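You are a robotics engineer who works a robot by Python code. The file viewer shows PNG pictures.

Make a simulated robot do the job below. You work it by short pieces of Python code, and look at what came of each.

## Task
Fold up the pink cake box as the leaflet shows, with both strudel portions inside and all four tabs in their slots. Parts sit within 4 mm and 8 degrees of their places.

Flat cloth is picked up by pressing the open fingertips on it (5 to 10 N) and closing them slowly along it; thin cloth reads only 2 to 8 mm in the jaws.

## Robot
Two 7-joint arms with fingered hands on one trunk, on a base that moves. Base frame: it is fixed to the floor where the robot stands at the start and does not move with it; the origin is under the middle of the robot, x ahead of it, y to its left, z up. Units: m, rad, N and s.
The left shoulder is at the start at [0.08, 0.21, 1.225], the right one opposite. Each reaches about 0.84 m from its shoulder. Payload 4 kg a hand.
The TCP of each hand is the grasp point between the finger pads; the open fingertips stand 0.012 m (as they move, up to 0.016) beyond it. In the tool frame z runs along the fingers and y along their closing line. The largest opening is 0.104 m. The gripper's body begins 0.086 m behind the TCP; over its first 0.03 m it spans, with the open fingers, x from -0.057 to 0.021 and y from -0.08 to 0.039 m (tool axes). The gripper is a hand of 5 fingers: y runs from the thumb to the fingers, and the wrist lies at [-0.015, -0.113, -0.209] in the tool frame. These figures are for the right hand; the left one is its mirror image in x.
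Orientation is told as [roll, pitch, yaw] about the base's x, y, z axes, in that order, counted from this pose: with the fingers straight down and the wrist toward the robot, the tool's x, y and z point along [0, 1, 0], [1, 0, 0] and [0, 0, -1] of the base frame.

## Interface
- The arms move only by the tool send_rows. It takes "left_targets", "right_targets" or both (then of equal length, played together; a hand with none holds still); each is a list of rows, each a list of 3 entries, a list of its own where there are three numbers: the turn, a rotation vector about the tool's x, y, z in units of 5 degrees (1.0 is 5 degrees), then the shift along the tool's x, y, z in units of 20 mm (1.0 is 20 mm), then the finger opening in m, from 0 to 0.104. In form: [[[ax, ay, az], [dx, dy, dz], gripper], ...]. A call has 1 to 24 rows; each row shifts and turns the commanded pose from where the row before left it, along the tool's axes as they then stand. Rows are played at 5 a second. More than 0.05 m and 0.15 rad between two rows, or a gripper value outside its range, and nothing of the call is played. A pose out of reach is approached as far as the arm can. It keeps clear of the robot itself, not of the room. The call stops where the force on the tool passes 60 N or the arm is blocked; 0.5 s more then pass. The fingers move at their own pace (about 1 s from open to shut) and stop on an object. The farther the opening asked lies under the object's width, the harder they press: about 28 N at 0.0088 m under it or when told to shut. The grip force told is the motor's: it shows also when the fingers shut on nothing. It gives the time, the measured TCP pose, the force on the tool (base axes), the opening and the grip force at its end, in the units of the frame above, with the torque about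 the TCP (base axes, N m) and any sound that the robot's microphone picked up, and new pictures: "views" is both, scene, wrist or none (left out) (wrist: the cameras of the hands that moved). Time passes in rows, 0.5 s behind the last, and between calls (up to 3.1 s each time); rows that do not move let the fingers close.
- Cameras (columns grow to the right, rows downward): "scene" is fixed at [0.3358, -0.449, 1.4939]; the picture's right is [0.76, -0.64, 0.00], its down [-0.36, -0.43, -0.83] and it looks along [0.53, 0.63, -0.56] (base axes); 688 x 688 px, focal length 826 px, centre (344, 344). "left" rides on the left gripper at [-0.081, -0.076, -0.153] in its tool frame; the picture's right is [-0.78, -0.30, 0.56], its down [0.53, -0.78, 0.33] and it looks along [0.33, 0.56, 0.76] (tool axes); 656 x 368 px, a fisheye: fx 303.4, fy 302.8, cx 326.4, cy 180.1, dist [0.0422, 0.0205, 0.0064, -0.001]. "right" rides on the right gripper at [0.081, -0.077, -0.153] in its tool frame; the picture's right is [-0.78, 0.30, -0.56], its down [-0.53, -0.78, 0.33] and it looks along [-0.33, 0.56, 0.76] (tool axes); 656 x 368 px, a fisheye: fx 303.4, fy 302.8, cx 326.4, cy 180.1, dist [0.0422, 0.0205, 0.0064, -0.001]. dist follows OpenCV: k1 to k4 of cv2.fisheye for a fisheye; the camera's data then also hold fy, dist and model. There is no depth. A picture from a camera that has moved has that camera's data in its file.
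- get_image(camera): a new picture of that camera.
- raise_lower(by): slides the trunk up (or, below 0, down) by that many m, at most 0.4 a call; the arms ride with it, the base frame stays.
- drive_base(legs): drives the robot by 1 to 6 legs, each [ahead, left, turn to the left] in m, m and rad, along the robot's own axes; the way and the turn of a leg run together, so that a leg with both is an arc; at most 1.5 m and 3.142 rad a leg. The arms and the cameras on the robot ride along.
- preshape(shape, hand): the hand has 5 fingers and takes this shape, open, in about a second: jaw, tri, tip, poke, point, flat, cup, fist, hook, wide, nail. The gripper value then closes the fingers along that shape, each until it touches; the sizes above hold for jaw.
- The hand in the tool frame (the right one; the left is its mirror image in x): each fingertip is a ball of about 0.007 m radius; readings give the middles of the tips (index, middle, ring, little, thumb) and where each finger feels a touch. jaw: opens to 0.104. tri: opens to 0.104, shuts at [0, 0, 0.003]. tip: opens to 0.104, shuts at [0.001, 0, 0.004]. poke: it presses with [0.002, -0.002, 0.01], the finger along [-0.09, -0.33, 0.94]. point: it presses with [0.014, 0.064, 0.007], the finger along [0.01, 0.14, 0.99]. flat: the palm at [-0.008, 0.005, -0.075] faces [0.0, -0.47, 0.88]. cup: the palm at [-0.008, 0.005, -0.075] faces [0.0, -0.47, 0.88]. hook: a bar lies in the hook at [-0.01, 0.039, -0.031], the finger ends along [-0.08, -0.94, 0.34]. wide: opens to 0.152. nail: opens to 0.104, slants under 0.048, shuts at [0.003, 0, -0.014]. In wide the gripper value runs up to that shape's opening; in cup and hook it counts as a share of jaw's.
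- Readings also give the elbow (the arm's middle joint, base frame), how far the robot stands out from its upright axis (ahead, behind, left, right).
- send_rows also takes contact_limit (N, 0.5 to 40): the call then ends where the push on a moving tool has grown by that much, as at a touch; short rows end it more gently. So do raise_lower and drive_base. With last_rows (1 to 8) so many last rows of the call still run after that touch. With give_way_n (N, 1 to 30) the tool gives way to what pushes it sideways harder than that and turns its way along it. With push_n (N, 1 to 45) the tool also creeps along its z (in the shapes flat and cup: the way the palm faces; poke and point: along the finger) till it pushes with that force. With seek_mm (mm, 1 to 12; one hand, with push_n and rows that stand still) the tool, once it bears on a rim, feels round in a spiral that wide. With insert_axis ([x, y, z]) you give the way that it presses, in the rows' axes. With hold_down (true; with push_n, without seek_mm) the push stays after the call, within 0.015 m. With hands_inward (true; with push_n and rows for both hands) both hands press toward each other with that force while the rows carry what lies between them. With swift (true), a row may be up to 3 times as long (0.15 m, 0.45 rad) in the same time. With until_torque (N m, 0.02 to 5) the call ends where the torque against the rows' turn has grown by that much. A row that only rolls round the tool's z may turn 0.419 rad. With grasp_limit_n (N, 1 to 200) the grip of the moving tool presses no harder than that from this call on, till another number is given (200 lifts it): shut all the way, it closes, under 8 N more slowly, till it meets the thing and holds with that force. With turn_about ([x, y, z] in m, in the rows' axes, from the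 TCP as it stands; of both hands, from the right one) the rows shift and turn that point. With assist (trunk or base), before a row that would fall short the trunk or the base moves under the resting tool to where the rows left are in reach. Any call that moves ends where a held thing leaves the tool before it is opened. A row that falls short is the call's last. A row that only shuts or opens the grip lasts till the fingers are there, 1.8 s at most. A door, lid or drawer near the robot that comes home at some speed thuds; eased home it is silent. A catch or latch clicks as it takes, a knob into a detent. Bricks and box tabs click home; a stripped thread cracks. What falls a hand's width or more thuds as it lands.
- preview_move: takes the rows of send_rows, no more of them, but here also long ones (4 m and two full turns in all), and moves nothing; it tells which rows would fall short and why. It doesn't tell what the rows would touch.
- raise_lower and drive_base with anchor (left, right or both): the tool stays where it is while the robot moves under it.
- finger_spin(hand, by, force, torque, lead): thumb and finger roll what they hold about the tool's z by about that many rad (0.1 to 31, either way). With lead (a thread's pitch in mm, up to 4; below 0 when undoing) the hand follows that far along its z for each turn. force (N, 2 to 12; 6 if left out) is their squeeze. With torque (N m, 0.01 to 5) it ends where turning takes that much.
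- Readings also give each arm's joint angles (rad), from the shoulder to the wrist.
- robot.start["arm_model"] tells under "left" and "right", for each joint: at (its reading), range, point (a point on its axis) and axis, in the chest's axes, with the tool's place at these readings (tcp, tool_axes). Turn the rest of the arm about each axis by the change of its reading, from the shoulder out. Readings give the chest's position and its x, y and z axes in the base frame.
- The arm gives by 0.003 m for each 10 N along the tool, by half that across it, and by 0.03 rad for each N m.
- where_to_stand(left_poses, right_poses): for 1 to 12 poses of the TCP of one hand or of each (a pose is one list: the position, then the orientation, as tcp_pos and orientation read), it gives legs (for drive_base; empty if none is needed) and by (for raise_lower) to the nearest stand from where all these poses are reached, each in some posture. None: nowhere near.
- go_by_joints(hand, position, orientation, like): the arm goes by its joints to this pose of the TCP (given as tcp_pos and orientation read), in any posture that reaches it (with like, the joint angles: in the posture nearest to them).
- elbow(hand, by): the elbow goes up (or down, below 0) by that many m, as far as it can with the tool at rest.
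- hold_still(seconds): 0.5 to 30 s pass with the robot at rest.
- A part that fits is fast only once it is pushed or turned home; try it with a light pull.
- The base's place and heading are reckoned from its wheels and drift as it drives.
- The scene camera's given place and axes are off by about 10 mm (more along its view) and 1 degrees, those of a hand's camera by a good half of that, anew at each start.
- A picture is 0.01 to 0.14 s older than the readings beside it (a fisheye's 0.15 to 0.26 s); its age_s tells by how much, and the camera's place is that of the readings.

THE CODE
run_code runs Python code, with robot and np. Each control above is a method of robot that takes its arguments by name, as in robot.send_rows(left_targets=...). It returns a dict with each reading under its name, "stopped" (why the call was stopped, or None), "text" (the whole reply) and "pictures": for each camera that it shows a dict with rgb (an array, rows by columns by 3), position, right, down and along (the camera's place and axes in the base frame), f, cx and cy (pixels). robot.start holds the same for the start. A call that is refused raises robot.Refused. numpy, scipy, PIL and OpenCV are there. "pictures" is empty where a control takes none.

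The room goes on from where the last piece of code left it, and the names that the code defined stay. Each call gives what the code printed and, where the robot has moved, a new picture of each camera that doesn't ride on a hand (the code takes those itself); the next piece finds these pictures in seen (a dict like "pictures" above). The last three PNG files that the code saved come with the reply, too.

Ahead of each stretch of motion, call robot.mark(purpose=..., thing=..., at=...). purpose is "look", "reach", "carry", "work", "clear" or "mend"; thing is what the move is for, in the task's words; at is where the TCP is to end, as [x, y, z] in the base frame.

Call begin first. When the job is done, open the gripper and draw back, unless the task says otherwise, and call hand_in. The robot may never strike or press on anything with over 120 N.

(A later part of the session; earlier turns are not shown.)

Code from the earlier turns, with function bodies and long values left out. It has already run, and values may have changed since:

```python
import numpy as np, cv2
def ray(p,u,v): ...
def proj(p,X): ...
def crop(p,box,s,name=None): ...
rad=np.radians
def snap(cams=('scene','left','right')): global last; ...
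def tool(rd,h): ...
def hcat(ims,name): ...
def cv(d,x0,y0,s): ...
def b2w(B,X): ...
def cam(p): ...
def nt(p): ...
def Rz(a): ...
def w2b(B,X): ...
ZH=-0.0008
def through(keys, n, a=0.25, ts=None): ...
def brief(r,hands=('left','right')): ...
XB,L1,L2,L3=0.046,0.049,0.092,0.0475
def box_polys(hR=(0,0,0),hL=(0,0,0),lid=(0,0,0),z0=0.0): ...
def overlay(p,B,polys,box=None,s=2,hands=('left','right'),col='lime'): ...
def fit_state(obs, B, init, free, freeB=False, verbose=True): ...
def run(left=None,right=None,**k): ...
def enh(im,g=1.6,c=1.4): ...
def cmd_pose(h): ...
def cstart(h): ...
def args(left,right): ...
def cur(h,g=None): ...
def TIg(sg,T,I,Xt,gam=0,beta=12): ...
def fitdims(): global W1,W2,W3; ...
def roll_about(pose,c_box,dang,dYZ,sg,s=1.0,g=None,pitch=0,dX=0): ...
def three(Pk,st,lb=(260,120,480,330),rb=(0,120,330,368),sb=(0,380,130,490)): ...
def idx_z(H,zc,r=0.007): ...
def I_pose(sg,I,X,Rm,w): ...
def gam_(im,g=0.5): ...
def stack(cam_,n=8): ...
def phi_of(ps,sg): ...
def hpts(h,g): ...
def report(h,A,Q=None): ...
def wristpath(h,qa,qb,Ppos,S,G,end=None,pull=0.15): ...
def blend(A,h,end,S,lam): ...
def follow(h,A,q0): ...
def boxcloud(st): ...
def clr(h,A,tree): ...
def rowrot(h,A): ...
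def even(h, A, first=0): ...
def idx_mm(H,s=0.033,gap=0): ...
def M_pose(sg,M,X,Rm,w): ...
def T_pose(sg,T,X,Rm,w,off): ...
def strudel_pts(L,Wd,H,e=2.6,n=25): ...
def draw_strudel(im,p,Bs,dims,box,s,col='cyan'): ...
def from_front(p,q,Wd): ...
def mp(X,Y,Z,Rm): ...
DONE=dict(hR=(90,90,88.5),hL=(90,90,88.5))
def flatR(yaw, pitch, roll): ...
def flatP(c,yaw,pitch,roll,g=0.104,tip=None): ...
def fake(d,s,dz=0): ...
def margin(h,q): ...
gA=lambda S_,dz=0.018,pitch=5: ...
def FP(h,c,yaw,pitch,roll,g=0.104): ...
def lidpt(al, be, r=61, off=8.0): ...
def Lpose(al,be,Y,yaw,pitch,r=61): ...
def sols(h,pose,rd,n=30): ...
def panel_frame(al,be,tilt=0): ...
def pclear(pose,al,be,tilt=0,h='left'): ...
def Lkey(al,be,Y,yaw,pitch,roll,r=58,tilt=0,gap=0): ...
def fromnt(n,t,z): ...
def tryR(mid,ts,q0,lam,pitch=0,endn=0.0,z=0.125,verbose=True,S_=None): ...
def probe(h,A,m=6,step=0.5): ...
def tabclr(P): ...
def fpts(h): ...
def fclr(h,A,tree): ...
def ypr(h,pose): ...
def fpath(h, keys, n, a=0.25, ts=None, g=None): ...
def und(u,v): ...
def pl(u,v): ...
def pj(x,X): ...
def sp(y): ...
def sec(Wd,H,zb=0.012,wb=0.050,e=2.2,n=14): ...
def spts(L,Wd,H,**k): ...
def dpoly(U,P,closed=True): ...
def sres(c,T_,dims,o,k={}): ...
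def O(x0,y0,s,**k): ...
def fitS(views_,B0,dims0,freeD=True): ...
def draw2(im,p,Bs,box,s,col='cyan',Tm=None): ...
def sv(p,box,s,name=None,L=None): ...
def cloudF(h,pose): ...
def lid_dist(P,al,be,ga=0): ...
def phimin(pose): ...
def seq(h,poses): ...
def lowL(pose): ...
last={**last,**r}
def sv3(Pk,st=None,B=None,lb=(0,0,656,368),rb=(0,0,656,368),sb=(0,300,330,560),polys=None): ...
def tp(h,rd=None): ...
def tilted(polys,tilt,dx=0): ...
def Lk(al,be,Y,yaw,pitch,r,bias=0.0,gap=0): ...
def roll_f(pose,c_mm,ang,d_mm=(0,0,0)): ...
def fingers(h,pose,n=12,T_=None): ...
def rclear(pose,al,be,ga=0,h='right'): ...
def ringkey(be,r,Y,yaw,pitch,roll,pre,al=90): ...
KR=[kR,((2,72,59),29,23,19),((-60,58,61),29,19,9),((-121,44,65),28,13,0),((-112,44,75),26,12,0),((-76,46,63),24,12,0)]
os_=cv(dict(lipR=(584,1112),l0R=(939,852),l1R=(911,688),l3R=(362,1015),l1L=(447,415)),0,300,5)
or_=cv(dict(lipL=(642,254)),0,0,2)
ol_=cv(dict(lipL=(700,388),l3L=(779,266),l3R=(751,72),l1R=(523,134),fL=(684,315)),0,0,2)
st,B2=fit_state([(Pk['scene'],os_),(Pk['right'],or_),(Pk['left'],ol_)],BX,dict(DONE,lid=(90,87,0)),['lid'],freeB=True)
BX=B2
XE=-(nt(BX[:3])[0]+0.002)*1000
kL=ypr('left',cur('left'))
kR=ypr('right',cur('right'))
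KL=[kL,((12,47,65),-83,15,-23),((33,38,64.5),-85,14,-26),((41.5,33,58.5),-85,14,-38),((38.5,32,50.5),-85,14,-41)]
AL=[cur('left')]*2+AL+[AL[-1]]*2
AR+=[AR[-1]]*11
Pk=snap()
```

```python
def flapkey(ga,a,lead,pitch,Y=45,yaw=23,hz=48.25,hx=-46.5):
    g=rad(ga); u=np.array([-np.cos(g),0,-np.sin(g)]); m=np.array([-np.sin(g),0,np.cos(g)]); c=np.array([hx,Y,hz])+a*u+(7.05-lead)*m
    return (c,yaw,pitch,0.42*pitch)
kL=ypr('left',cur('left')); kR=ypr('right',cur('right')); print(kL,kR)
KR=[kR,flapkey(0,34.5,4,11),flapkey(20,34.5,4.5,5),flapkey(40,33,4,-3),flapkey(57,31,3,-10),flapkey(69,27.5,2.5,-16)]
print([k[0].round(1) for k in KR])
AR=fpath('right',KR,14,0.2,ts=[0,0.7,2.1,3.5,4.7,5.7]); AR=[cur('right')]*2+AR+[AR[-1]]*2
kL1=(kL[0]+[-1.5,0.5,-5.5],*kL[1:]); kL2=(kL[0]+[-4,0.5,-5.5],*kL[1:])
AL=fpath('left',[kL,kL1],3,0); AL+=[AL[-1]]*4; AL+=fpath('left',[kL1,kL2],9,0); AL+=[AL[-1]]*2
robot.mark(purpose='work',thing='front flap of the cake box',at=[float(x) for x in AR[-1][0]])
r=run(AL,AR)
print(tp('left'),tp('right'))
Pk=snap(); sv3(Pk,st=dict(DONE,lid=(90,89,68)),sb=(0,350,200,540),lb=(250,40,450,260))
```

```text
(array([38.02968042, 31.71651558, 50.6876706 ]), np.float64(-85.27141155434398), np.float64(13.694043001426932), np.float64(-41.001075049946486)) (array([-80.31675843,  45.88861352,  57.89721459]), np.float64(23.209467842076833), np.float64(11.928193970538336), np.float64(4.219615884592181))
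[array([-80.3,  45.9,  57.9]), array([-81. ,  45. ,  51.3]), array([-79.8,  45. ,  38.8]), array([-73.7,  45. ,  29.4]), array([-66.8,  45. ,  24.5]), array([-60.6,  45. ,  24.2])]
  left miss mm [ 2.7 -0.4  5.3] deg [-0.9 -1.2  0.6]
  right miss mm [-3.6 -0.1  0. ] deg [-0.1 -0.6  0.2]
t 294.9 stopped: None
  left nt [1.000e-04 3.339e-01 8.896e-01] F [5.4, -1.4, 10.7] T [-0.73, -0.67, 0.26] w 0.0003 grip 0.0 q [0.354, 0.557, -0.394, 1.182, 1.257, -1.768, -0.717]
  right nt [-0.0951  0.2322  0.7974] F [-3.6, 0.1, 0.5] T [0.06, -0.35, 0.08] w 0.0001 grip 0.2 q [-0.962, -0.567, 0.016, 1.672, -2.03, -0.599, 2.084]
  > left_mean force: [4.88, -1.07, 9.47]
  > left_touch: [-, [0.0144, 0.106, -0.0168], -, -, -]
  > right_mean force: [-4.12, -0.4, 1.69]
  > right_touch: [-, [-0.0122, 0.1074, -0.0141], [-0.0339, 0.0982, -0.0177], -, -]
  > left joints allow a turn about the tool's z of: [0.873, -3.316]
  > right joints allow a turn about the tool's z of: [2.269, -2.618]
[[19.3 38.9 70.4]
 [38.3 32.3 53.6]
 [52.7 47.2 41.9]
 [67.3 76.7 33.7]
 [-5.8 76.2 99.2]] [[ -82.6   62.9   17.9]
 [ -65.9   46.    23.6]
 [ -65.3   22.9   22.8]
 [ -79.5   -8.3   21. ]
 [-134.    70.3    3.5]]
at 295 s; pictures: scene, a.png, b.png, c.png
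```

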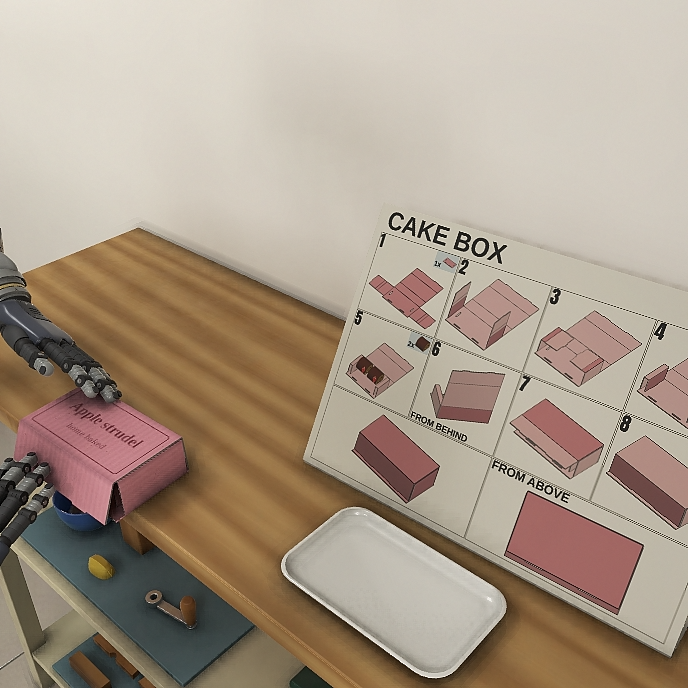

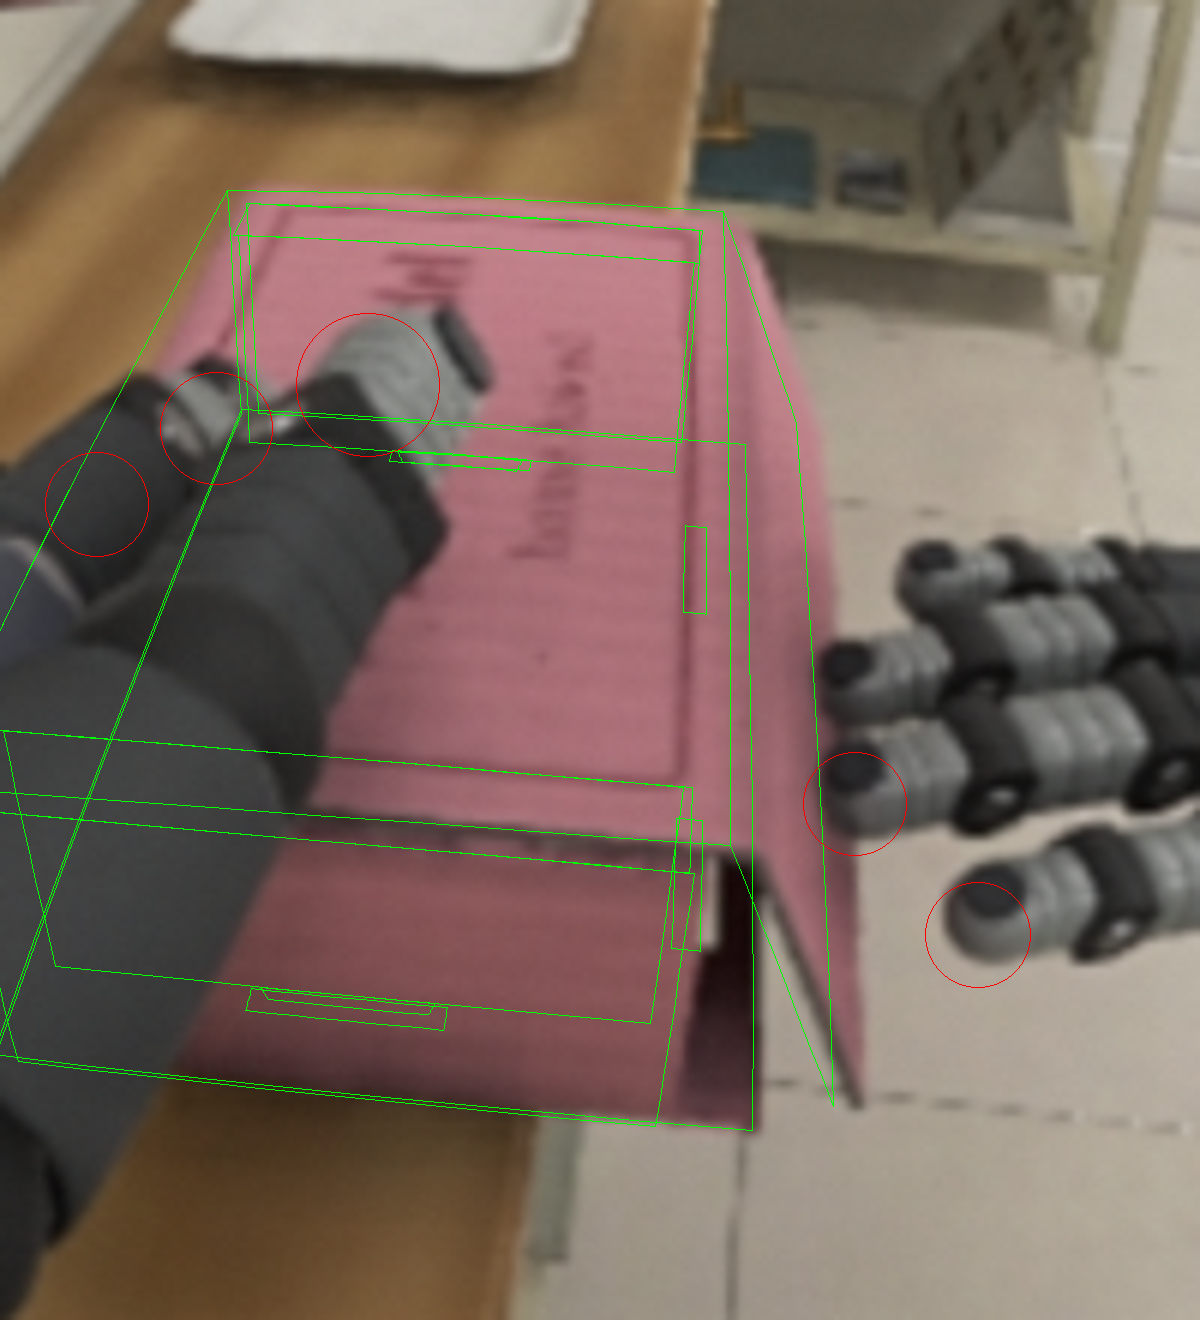

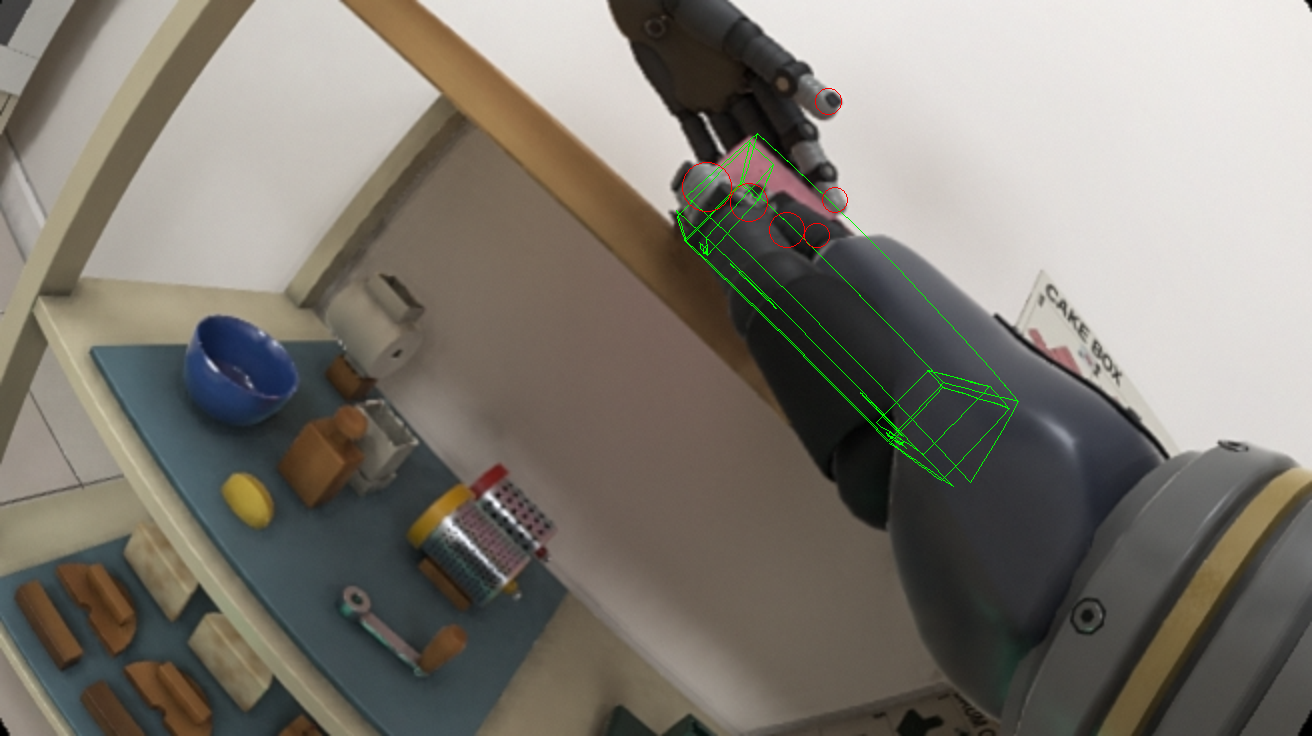

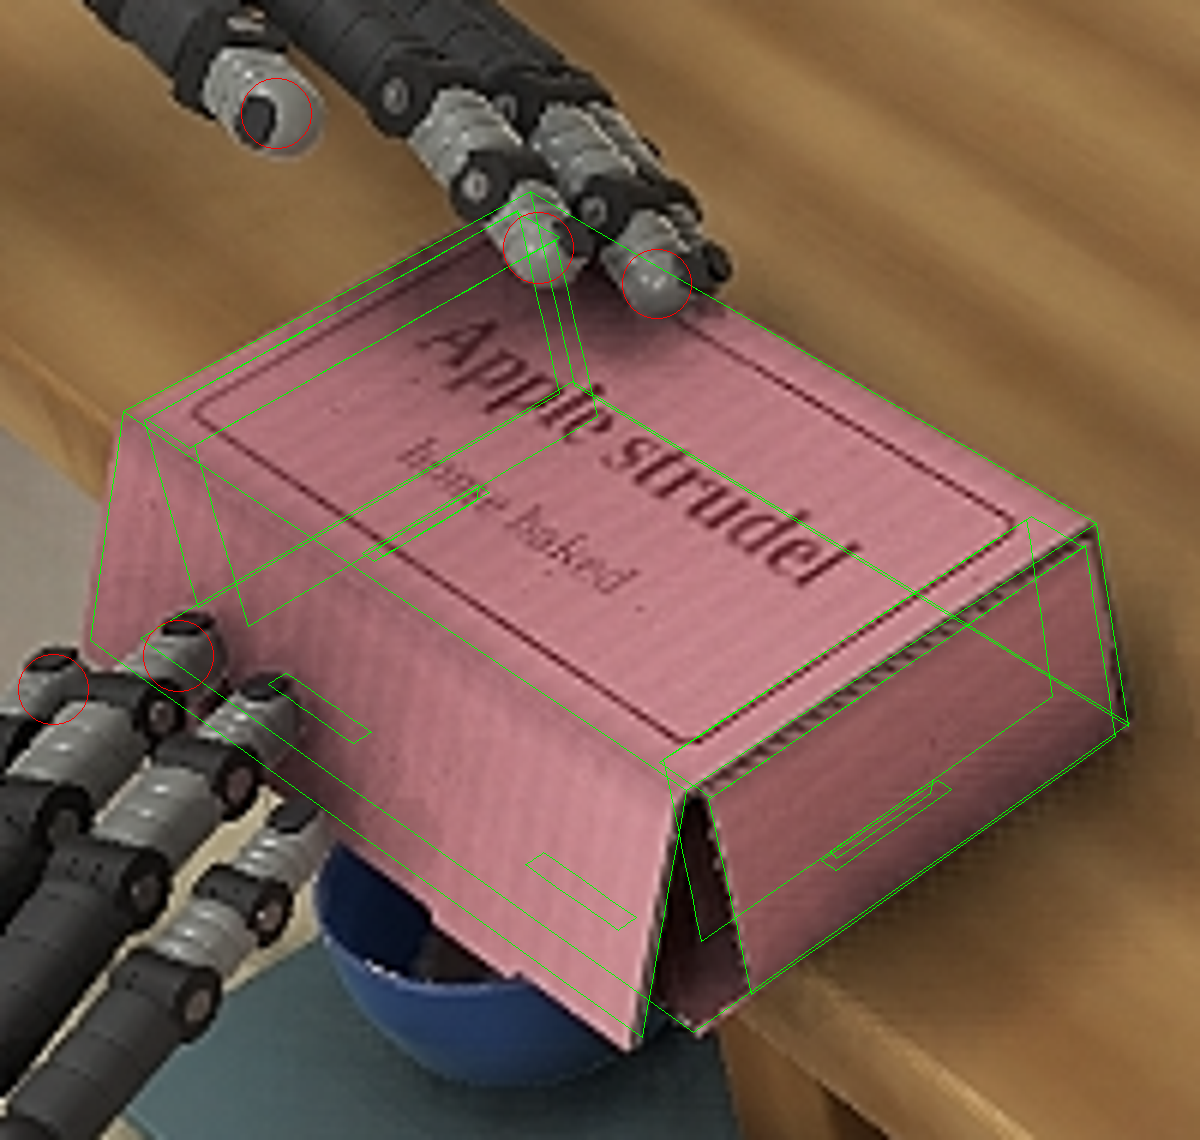

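```python
c0=cur('right')
def sh(pose,d): return (pose[0]+Rz(BX[3])@(np.array(d,float)/1000),pose[1],pose[2])
AR=through([c0,sh(c0,(4.3,0,5.5))],4,0.3)
r=run(right=AR+[AR[-1]]*2)
print(tp('left'),tp('right'))
Pk=snap(); PL=stack('left',5); PC=stack('scene',5)
st=dict(DONE,lid=(91,87,77))
overlay(PL,BX,box_polys(**st),(330,150,420,240),12).save('a.png'); hcat([enh(crop(PL,(330,150,420,240),10),1.3,1.3),enh(crop(PC,(60,450,150,540),10),1.2,1.2)],'b.png'); overlay(PC,BX,box_polys(**st),(0,380,200,540),6).save('c.png')
```

```text
right miss mm [-2.6 -1.4 -1. ] deg [-0.1  0.1 -0. ]
t 296.3 stopped: None
  left nt [5.00e-04 3.34e-01 8.90e-01] F [5.5, -0.4, 11.5] T [-0.76, -0.67, 0.32] w 0.0003 grip 0.1 q [0.354, 0.557, -0.393, 1.182, 1.257, -1.766, -0.717]
  right nt [-0.0894  0.2306  0.8015] F [-4.6, -0.9, -0.7] T [0.12, -0.38, 0.05] w 0.0001 grip 0.0 q [-0.955, -0.564, 0.028, 1.688, -2.016, -0.571, 2.065]
  > left_mean force: [4.93, -0.66, 10.79]
  > left_touch: [-, [0.0126, 0.1043, -0.0161], -, -, -]
  > right_mean force: [-4.97, -1.47, -0.41]
  > right_touch: [-, [-0.0122, 0.1085, -0.0153], -, -, -]
  > right joints allow a turn about the tool's z of: [2.269, -2.443]
[[19.6 39.2 71.2]
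 [37.5 33.3 54.6]
 [53.1 47.4 42.9]
 [67.7 76.9 34.5]
 [-5.6 76.6 99.8]] [[ -76.8   61.2   21.9]
 [ -60.    45.4   28.9]
 [ -61.6   19.7   31.9]
 [ -73.7  -10.1   25.1]
 [-128.3   68.5    7.6]]
at 296 s; pictures: scene, a.png, b.png, c.png
```

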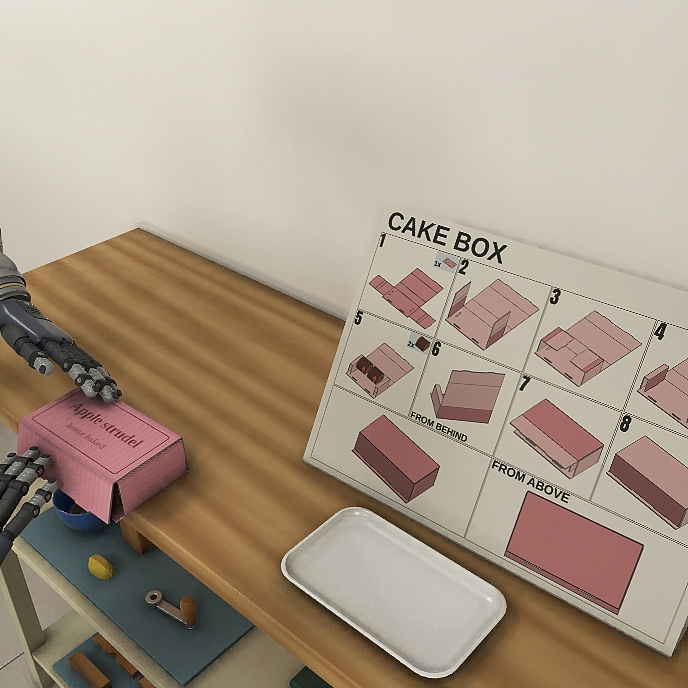

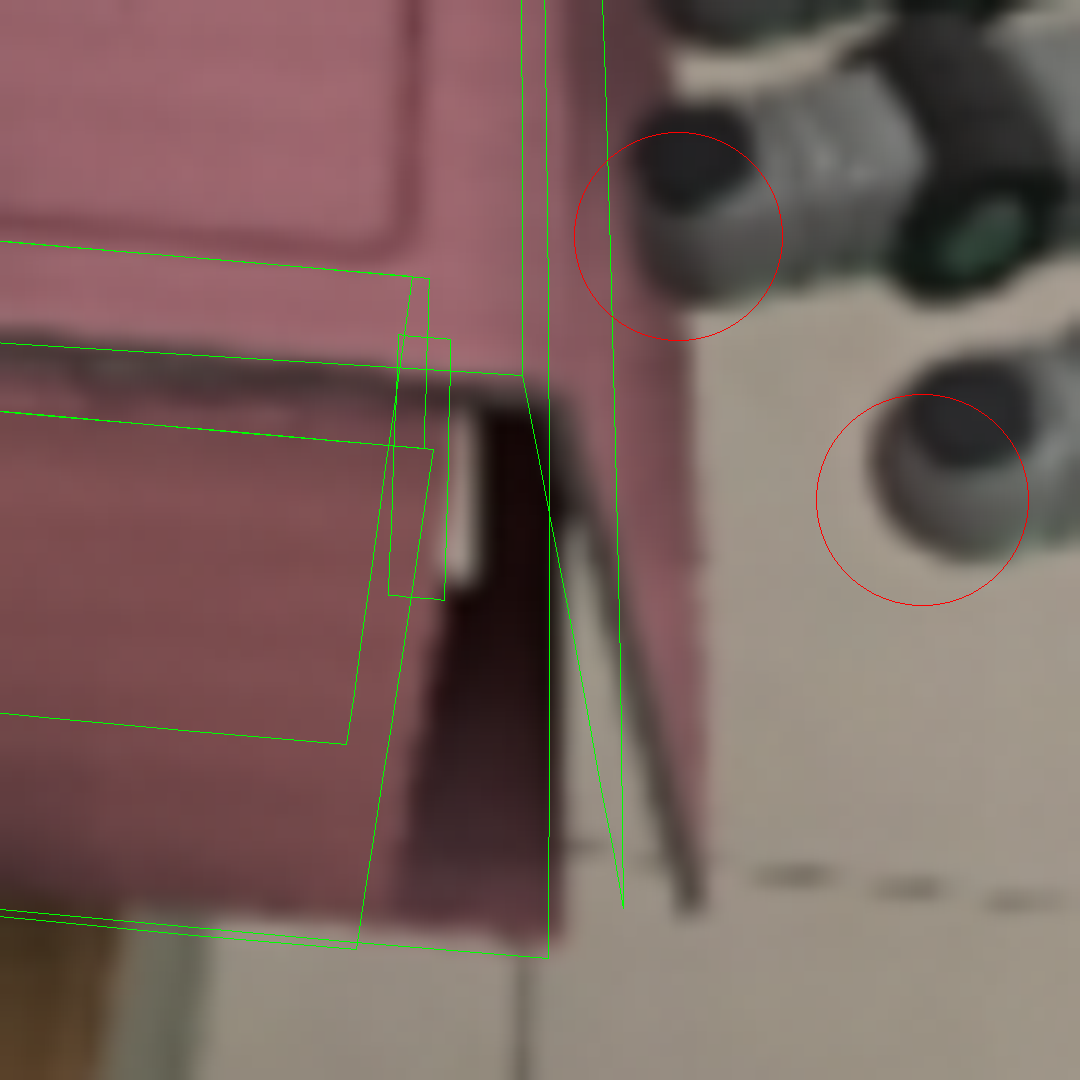

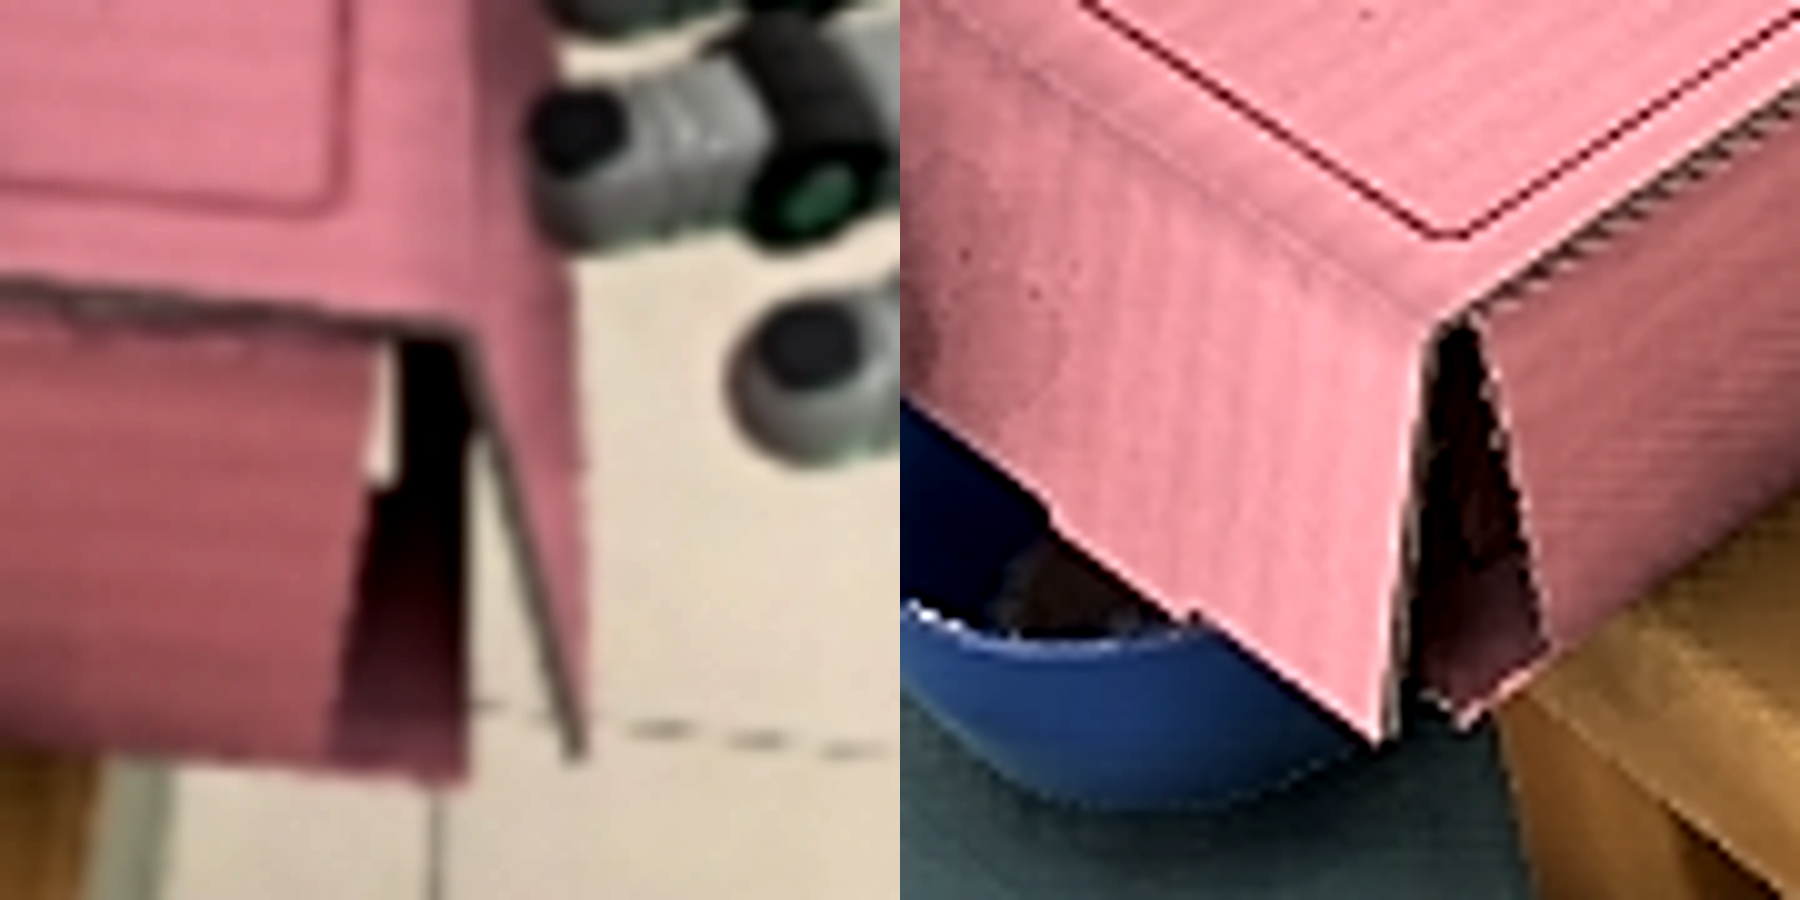

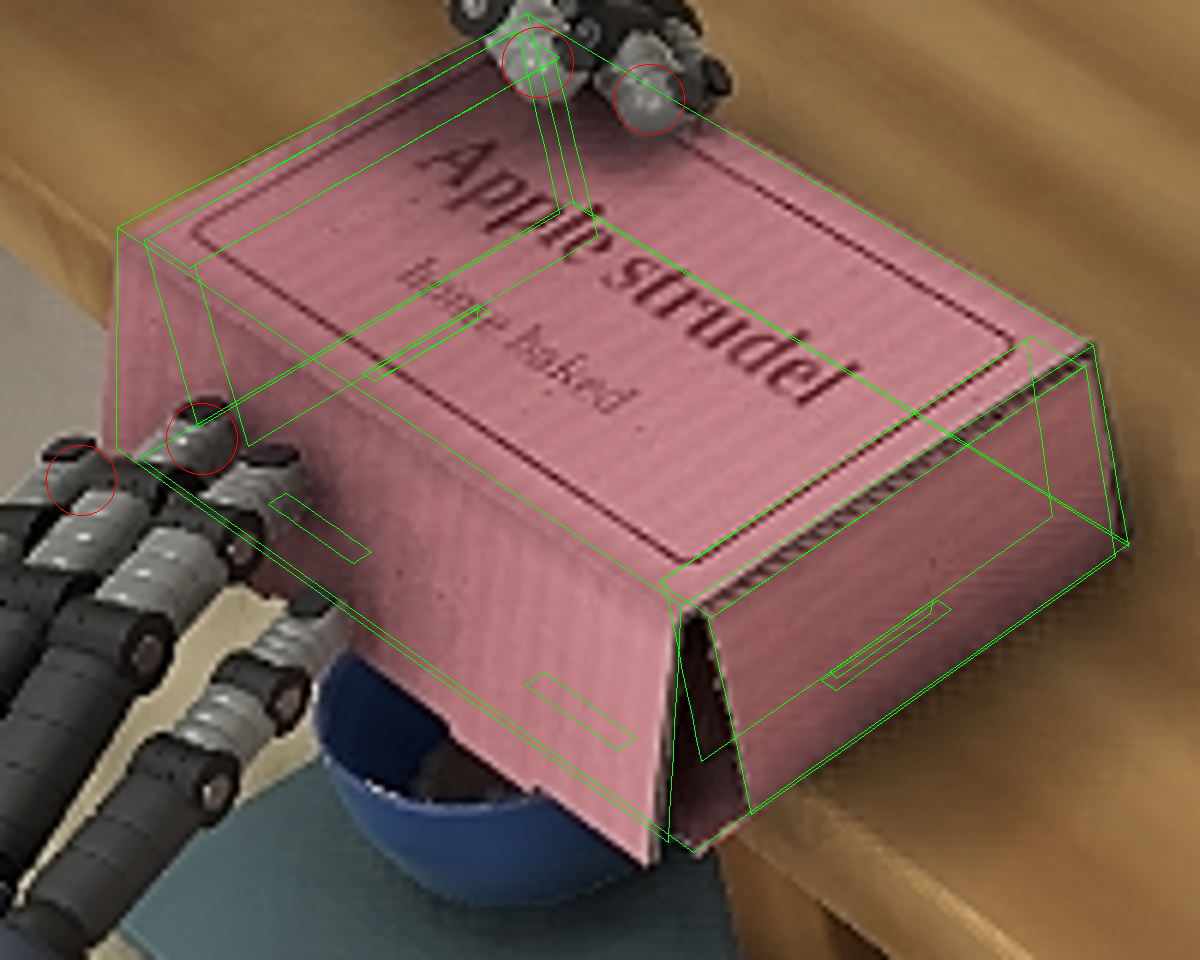

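```python
def onY(p,u,v,Y):
    c=cam(p); d=ray(c,u,v); d=d[1] if isinstance(d,tuple) else d; o=w2b(BX,c['position']); db=Rz(BX[3]).T@d; t=(Y/1000-o[1])/db[1]; return ((o+t*db)*1000)[[0,2]].round(1)
for nm,(u,v) in dict(lip=(563,943),l3=(692,912),l2=(555,395),w0f=(395,925),w1f=(450,410)).items(): print('L',nm,onY(PL,330+u/12,150+v/12,84))
for nm,(u,v,Y) in dict(l3=(1378,745,-84),lip=(1465,722,-84),l2=(1435,325,-84),w0f=(1552,650,-85),w1f=(1482,322,-85),tab1=(1052,527,-29),tab2=(1187,620,-51),edge=(1197,612,-52.5)).items(): print('S',nm,onY(PC,60+(u-900)/10,450+v/10,Y))
print(w2b(BX,cam(PL)['position'])*1000,w2b(BX,cam(PC)['position'])*1000)
print(L1,L2,L3,XB,ZH)
print(last['right_fingertips'])
hcat([enh(crop(PC,(95,480,135,530),20),1.1,1.1),enh(crop(PC,(160,425,200,475),20),1.1,1.1)],'a.png')
```

```text
L lip [-55.7   1.4]
L l3 [-63.5   5.7]
L l2 [-48.7  50.1]
L w0f [-44.8   1.8]
L w1f [-43.1  48.3]
S l3 [-64.1   3.5]
S lip [-53.9  -1.3]
S l2 [-47.3  49.6]
S w0f [-42.8   1.1]
S w1f [-42.6  47.2]
S tab1 [-65.    2.2]
S tab2 [-64.    1.2]
S edge [-63.5   2.9]
[-30.31793853 228.91351416 188.17123688] [-381.89340921 -666.66209798  624.19448601]
0.049 0.092 0.0475 0.046 -0.0008
[[0.0124, 0.0961, -0.0231], [-0.0091, 0.1063, -0.0194], [-0.0326, 0.0988, -0.0271], [-0.055, 0.0763, -0.0358], [0.0395, 0.056, -0.0469]]
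at 296 s; pictures: a.png
```

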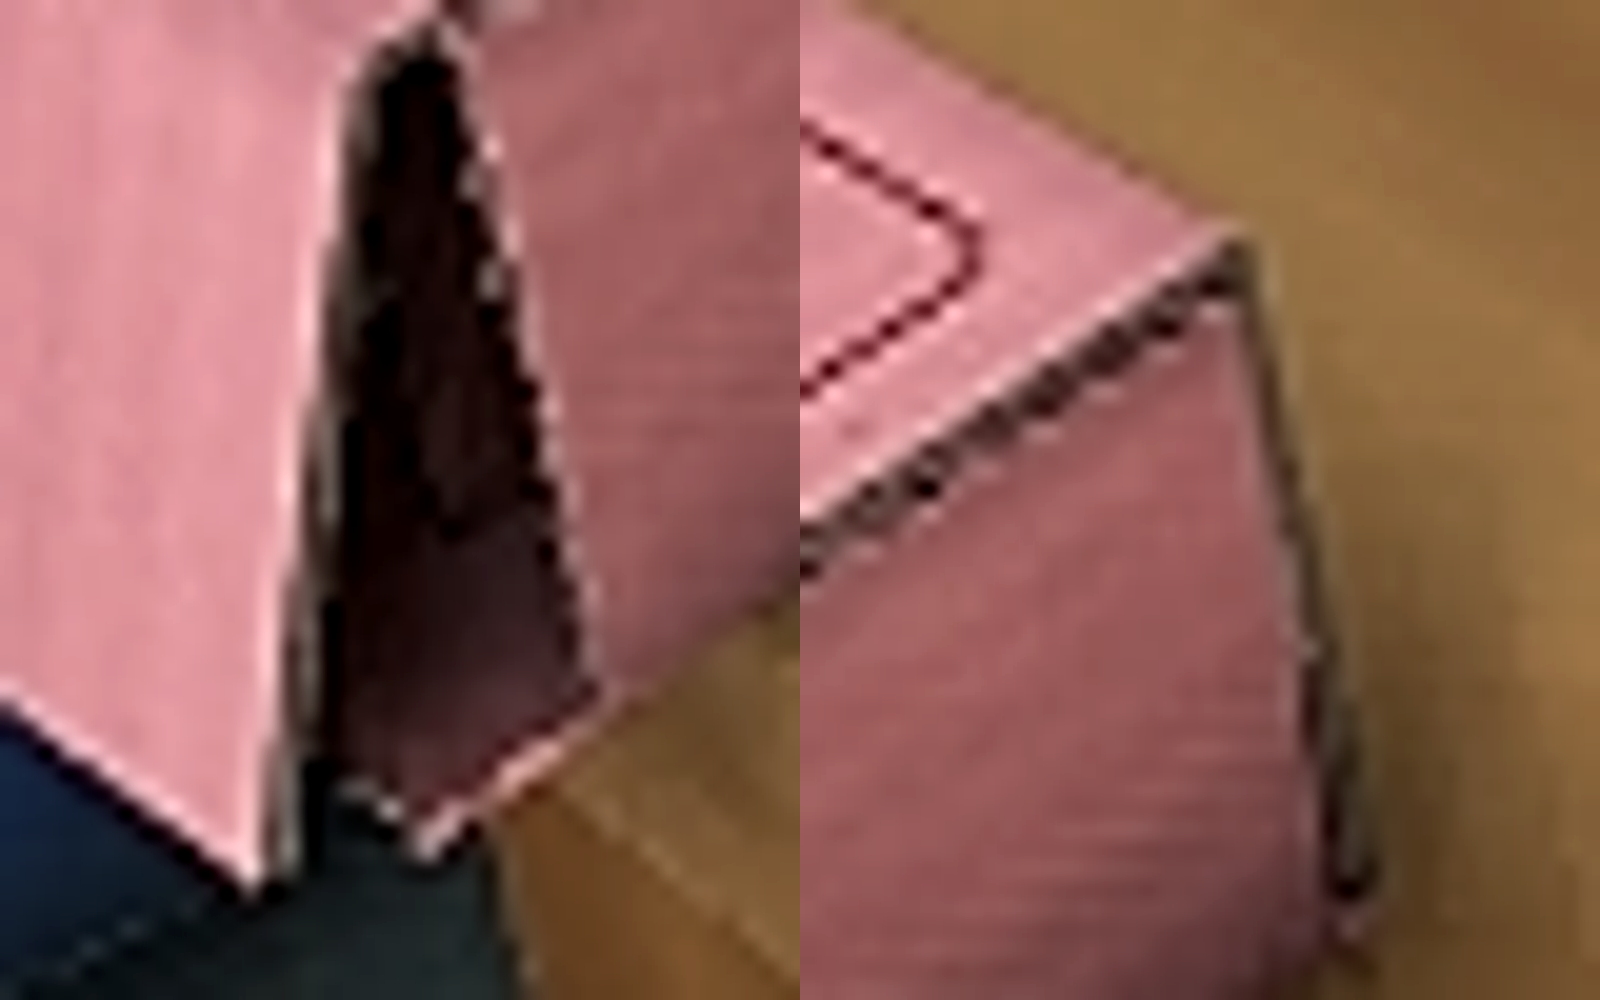

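```python
cL=cur('left'); cR=cur('right'); print(ypr('left',cL),ypr('right',cR))
eL=roll_f(cL,(37.5,33,50),-8,(-1.3,0,6)); print(ypr('left',eL))
AL=through([cL,eL],4,0.2); AL+=[AL[-1]]*4
AR=[cR]*2+through([cR,sh(cR,(1.5,0,4))],4,0.2); AR+=[AR[-1]]*2
r=run(AL,AR)
print(tp('left'),tp('right'))
def look():
    global Pk,PL,PC
    Pk=snap(); PL=stack('left',4); PC=stack('scene',4)
    c=proj(cam(PL),b2w(BX,[-0.05,0.084,0.025])); x0,y0=int(c[0]-45),int(c[1]-50)
    hcat([enh(crop(PL,(x0,y0,x0+90,y0+90),10),1.3,1.3),enh(crop(PC,(60,450,150,540),10),1.2,1.2)],'b.png'); print('left crop origin',x0,y0)
    overlay(PC,BX,box_polys(**st),(0,380,200,540),6).save('c.png')
look()
```

```text
(array([34.47617989, 31.37438322, 45.51778518]), np.float64(-84.44379091817441), np.float64(12.217173900905035), np.float64(-39.95803887420704)) (array([-56.12914882,  44.55961759,  29.50039362]), np.float64(23.33827299047232), np.float64(-16.29557102017437), np.float64(-7.14202340987533))
(array([32.64879681, 31.22089509, 51.98750585]), np.float64(-84.44379091817441), np.float64(12.21717390090501), np.float64(-47.957098818975545))
  left miss mm [3.9 1.1 7. ] deg [0.8 0.5 0.1]
  right miss mm [-4.   0.4 -0.2] deg [ 0.  -0.1  0.1]
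t 298.4 stopped: None
  left nt [-0.0056  0.3305  0.9022] F [6.7, 1.0, 6.8] T [-0.47, -0.53, 0.31] w 0.0003 grip 0.1 q [0.339, 0.574, -0.375, 1.159, 1.29, -1.808, -0.579]
  right nt [-0.0887  0.232   0.8061] F [-5.6, -1.3, 0.2] T [0.13, -0.56, 0.07] w 0.0001 grip 0.0 q [-0.932, -0.567, 0.021, 1.702, -2.025, -0.555, 2.059]
  > left_mean force: [5.5, 0.94, 7.49]
  > left_touch: [-, [0.0138, 0.1008, -0.0111], [0.0306, 0.0812, -0.0301], -, -]
  > right_mean force: [-5.2, -1.46, 0.01]
  > right_touch: [-, [-0.0134, 0.1091, -0.0156], -, -, -]
  > left joints allow a turn about the tool's z of: [0.873, -2.967]
  > right joints allow a turn about the tool's z of: [2.269, -2.443]
[[ 21.5  37.4  76.8]
 [ 32.1  34.   53.8]
 [ 51.6  45.6  43.9]
 [ 62.7  76.6  33.8]
 [ -0.6  74.  108.8]] [[ -76.2   62.6   26.5]
 [ -59.3   44.5   34. ]
 [ -60.1   20.3   32.9]
 [ -73.1   -8.7   29.8]
 [-127.7   69.9   12.1]]
left crop origin 317 174
at 298 s; pictures: scene, b.png, c.png
```

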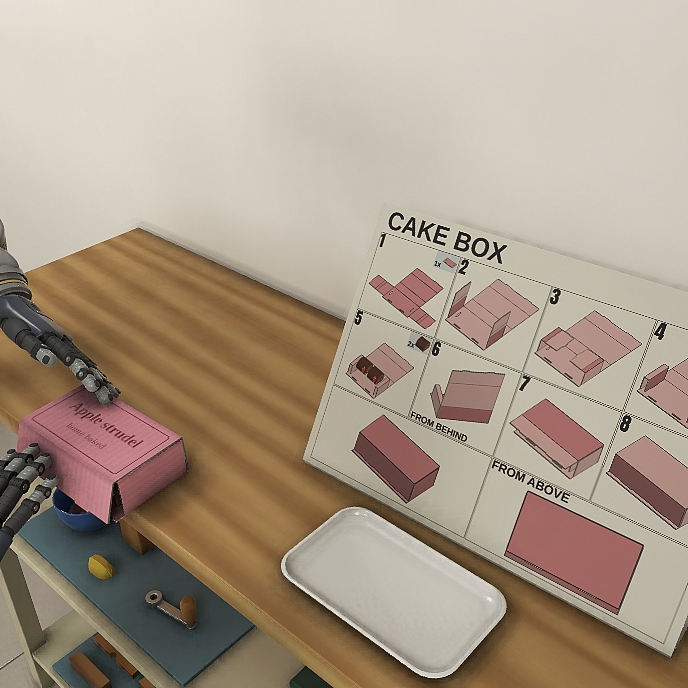

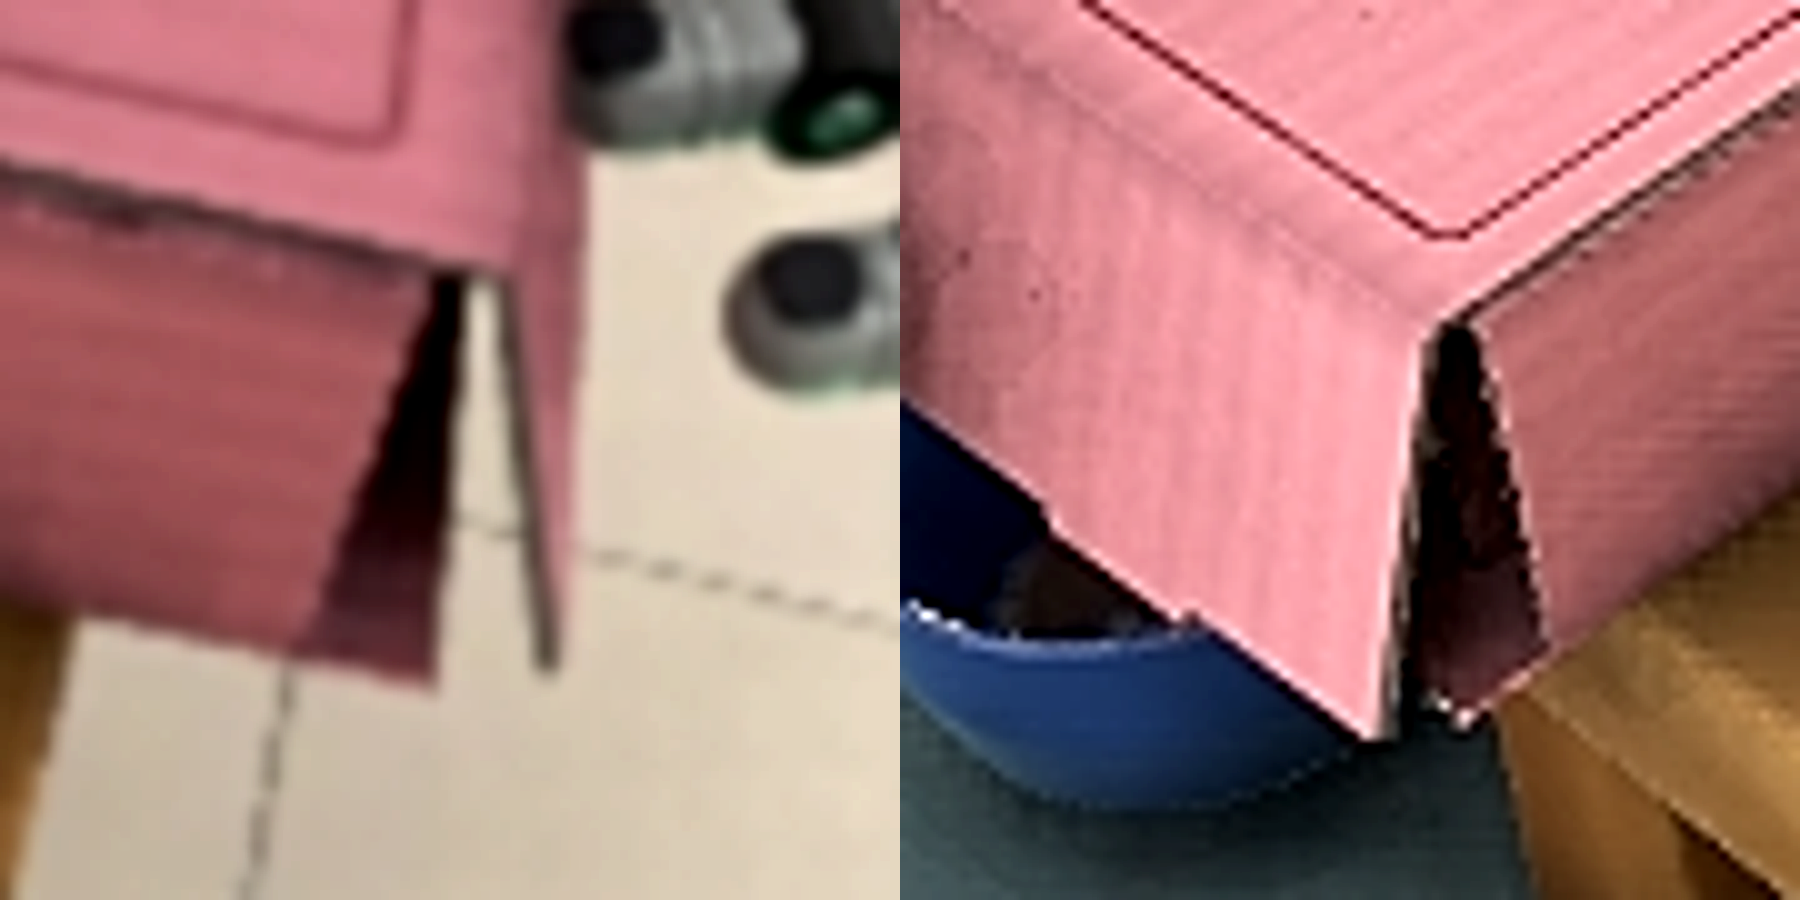

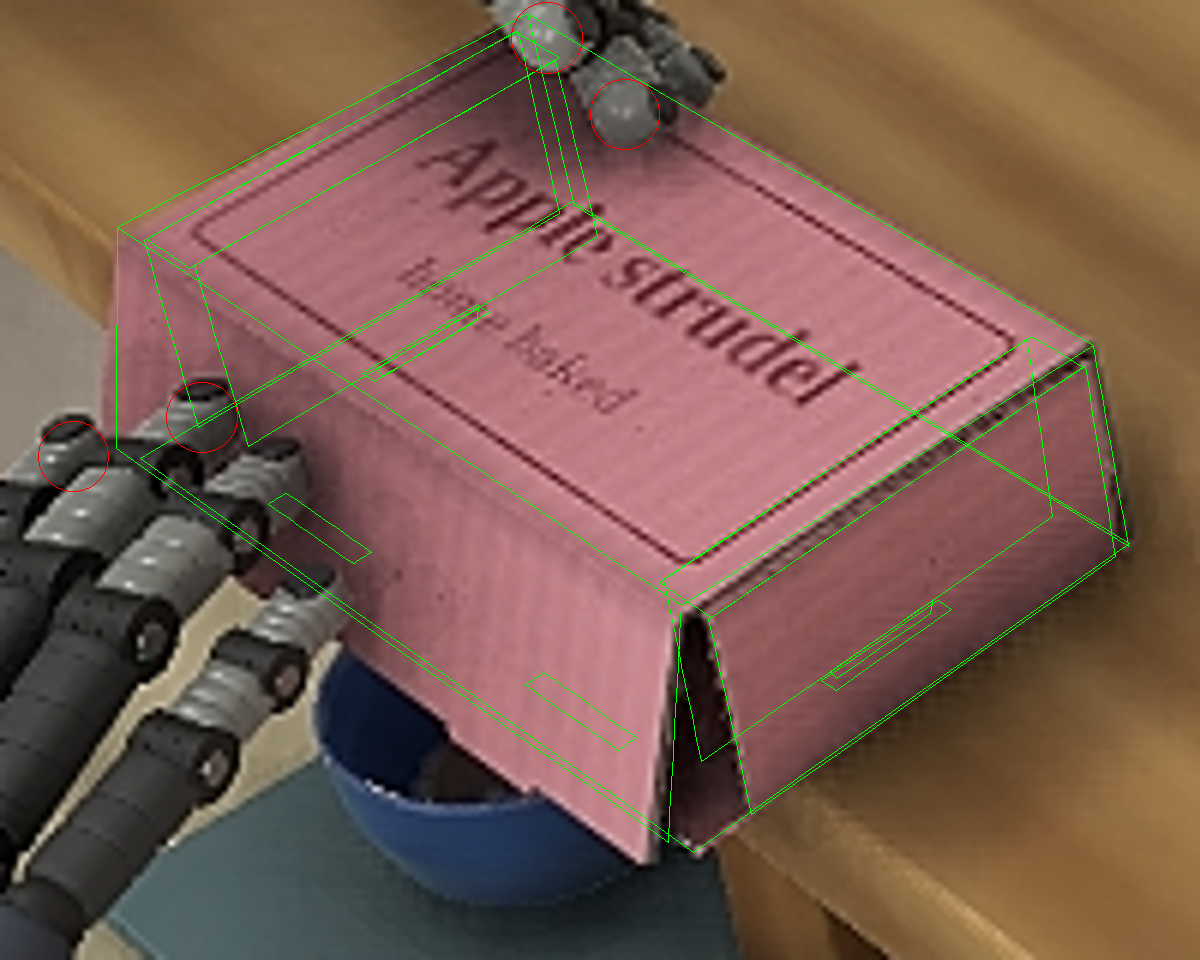

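```python
r=robot.hold_still(seconds=1.0); last={**last,**r}; brief(r)
print(tp('left'),tp('right')); print(last['left_fingertips'])
look()
```

```text
t 299.4 stopped: None
  left nt [-0.0066  0.3298  0.9006] F [2.0, 1.1, 4.1] T [-0.32, -0.33, 0.13] w 0.0003 grip 0.0 q [0.337, 0.574, -0.379, 1.157, 1.285, -1.813, -0.578]
  right nt [-0.0882  0.232   0.8059] F [-4.3, -1.0, 1.1] T [0.11, -0.33, 0.03] w 0.0001 grip 0.1 q [-0.929, -0.565, 0.021, 1.703, -2.018, -0.55, 2.054]
  > left_mean force: [3.88, 0.9, 5.93]
  > left_touch: [-, [0.015, 0.1053, -0.0162], [0.0298, 0.0981, -0.0255], -, -]
  > right_mean force: [-4.79, -1.02, 0.23]
  > right_touch: [-, [-0.0133, 0.1095, -0.0153], [-0.0342, 0.0989, -0.0194], -, -]
[[ 20.2  36.1  74.2]
 [ 35.4  31.3  54.6]
 [ 54.9  45.2  45.3]
 [ 61.3  75.4  31.2]
 [ -1.3  72.7 106.7]] [[ -75.3   62.4   26.2]
 [ -57.6   45.3   34.5]
 [ -58.9   22.    33.1]
 [ -72.3   -8.8   29.4]
 [-126.8   69.8   12. ]]
[[-0.0124, 0.0963, -0.0248], [0.0106, 0.1053, -0.0193], [0.0331, 0.1005, -0.0306], [0.0546, 0.0749, -0.0365], [-0.0414, 0.0573, -0.047]]
left crop origin 313 169
at 299 s; pictures: scene, b.png, c.png
```

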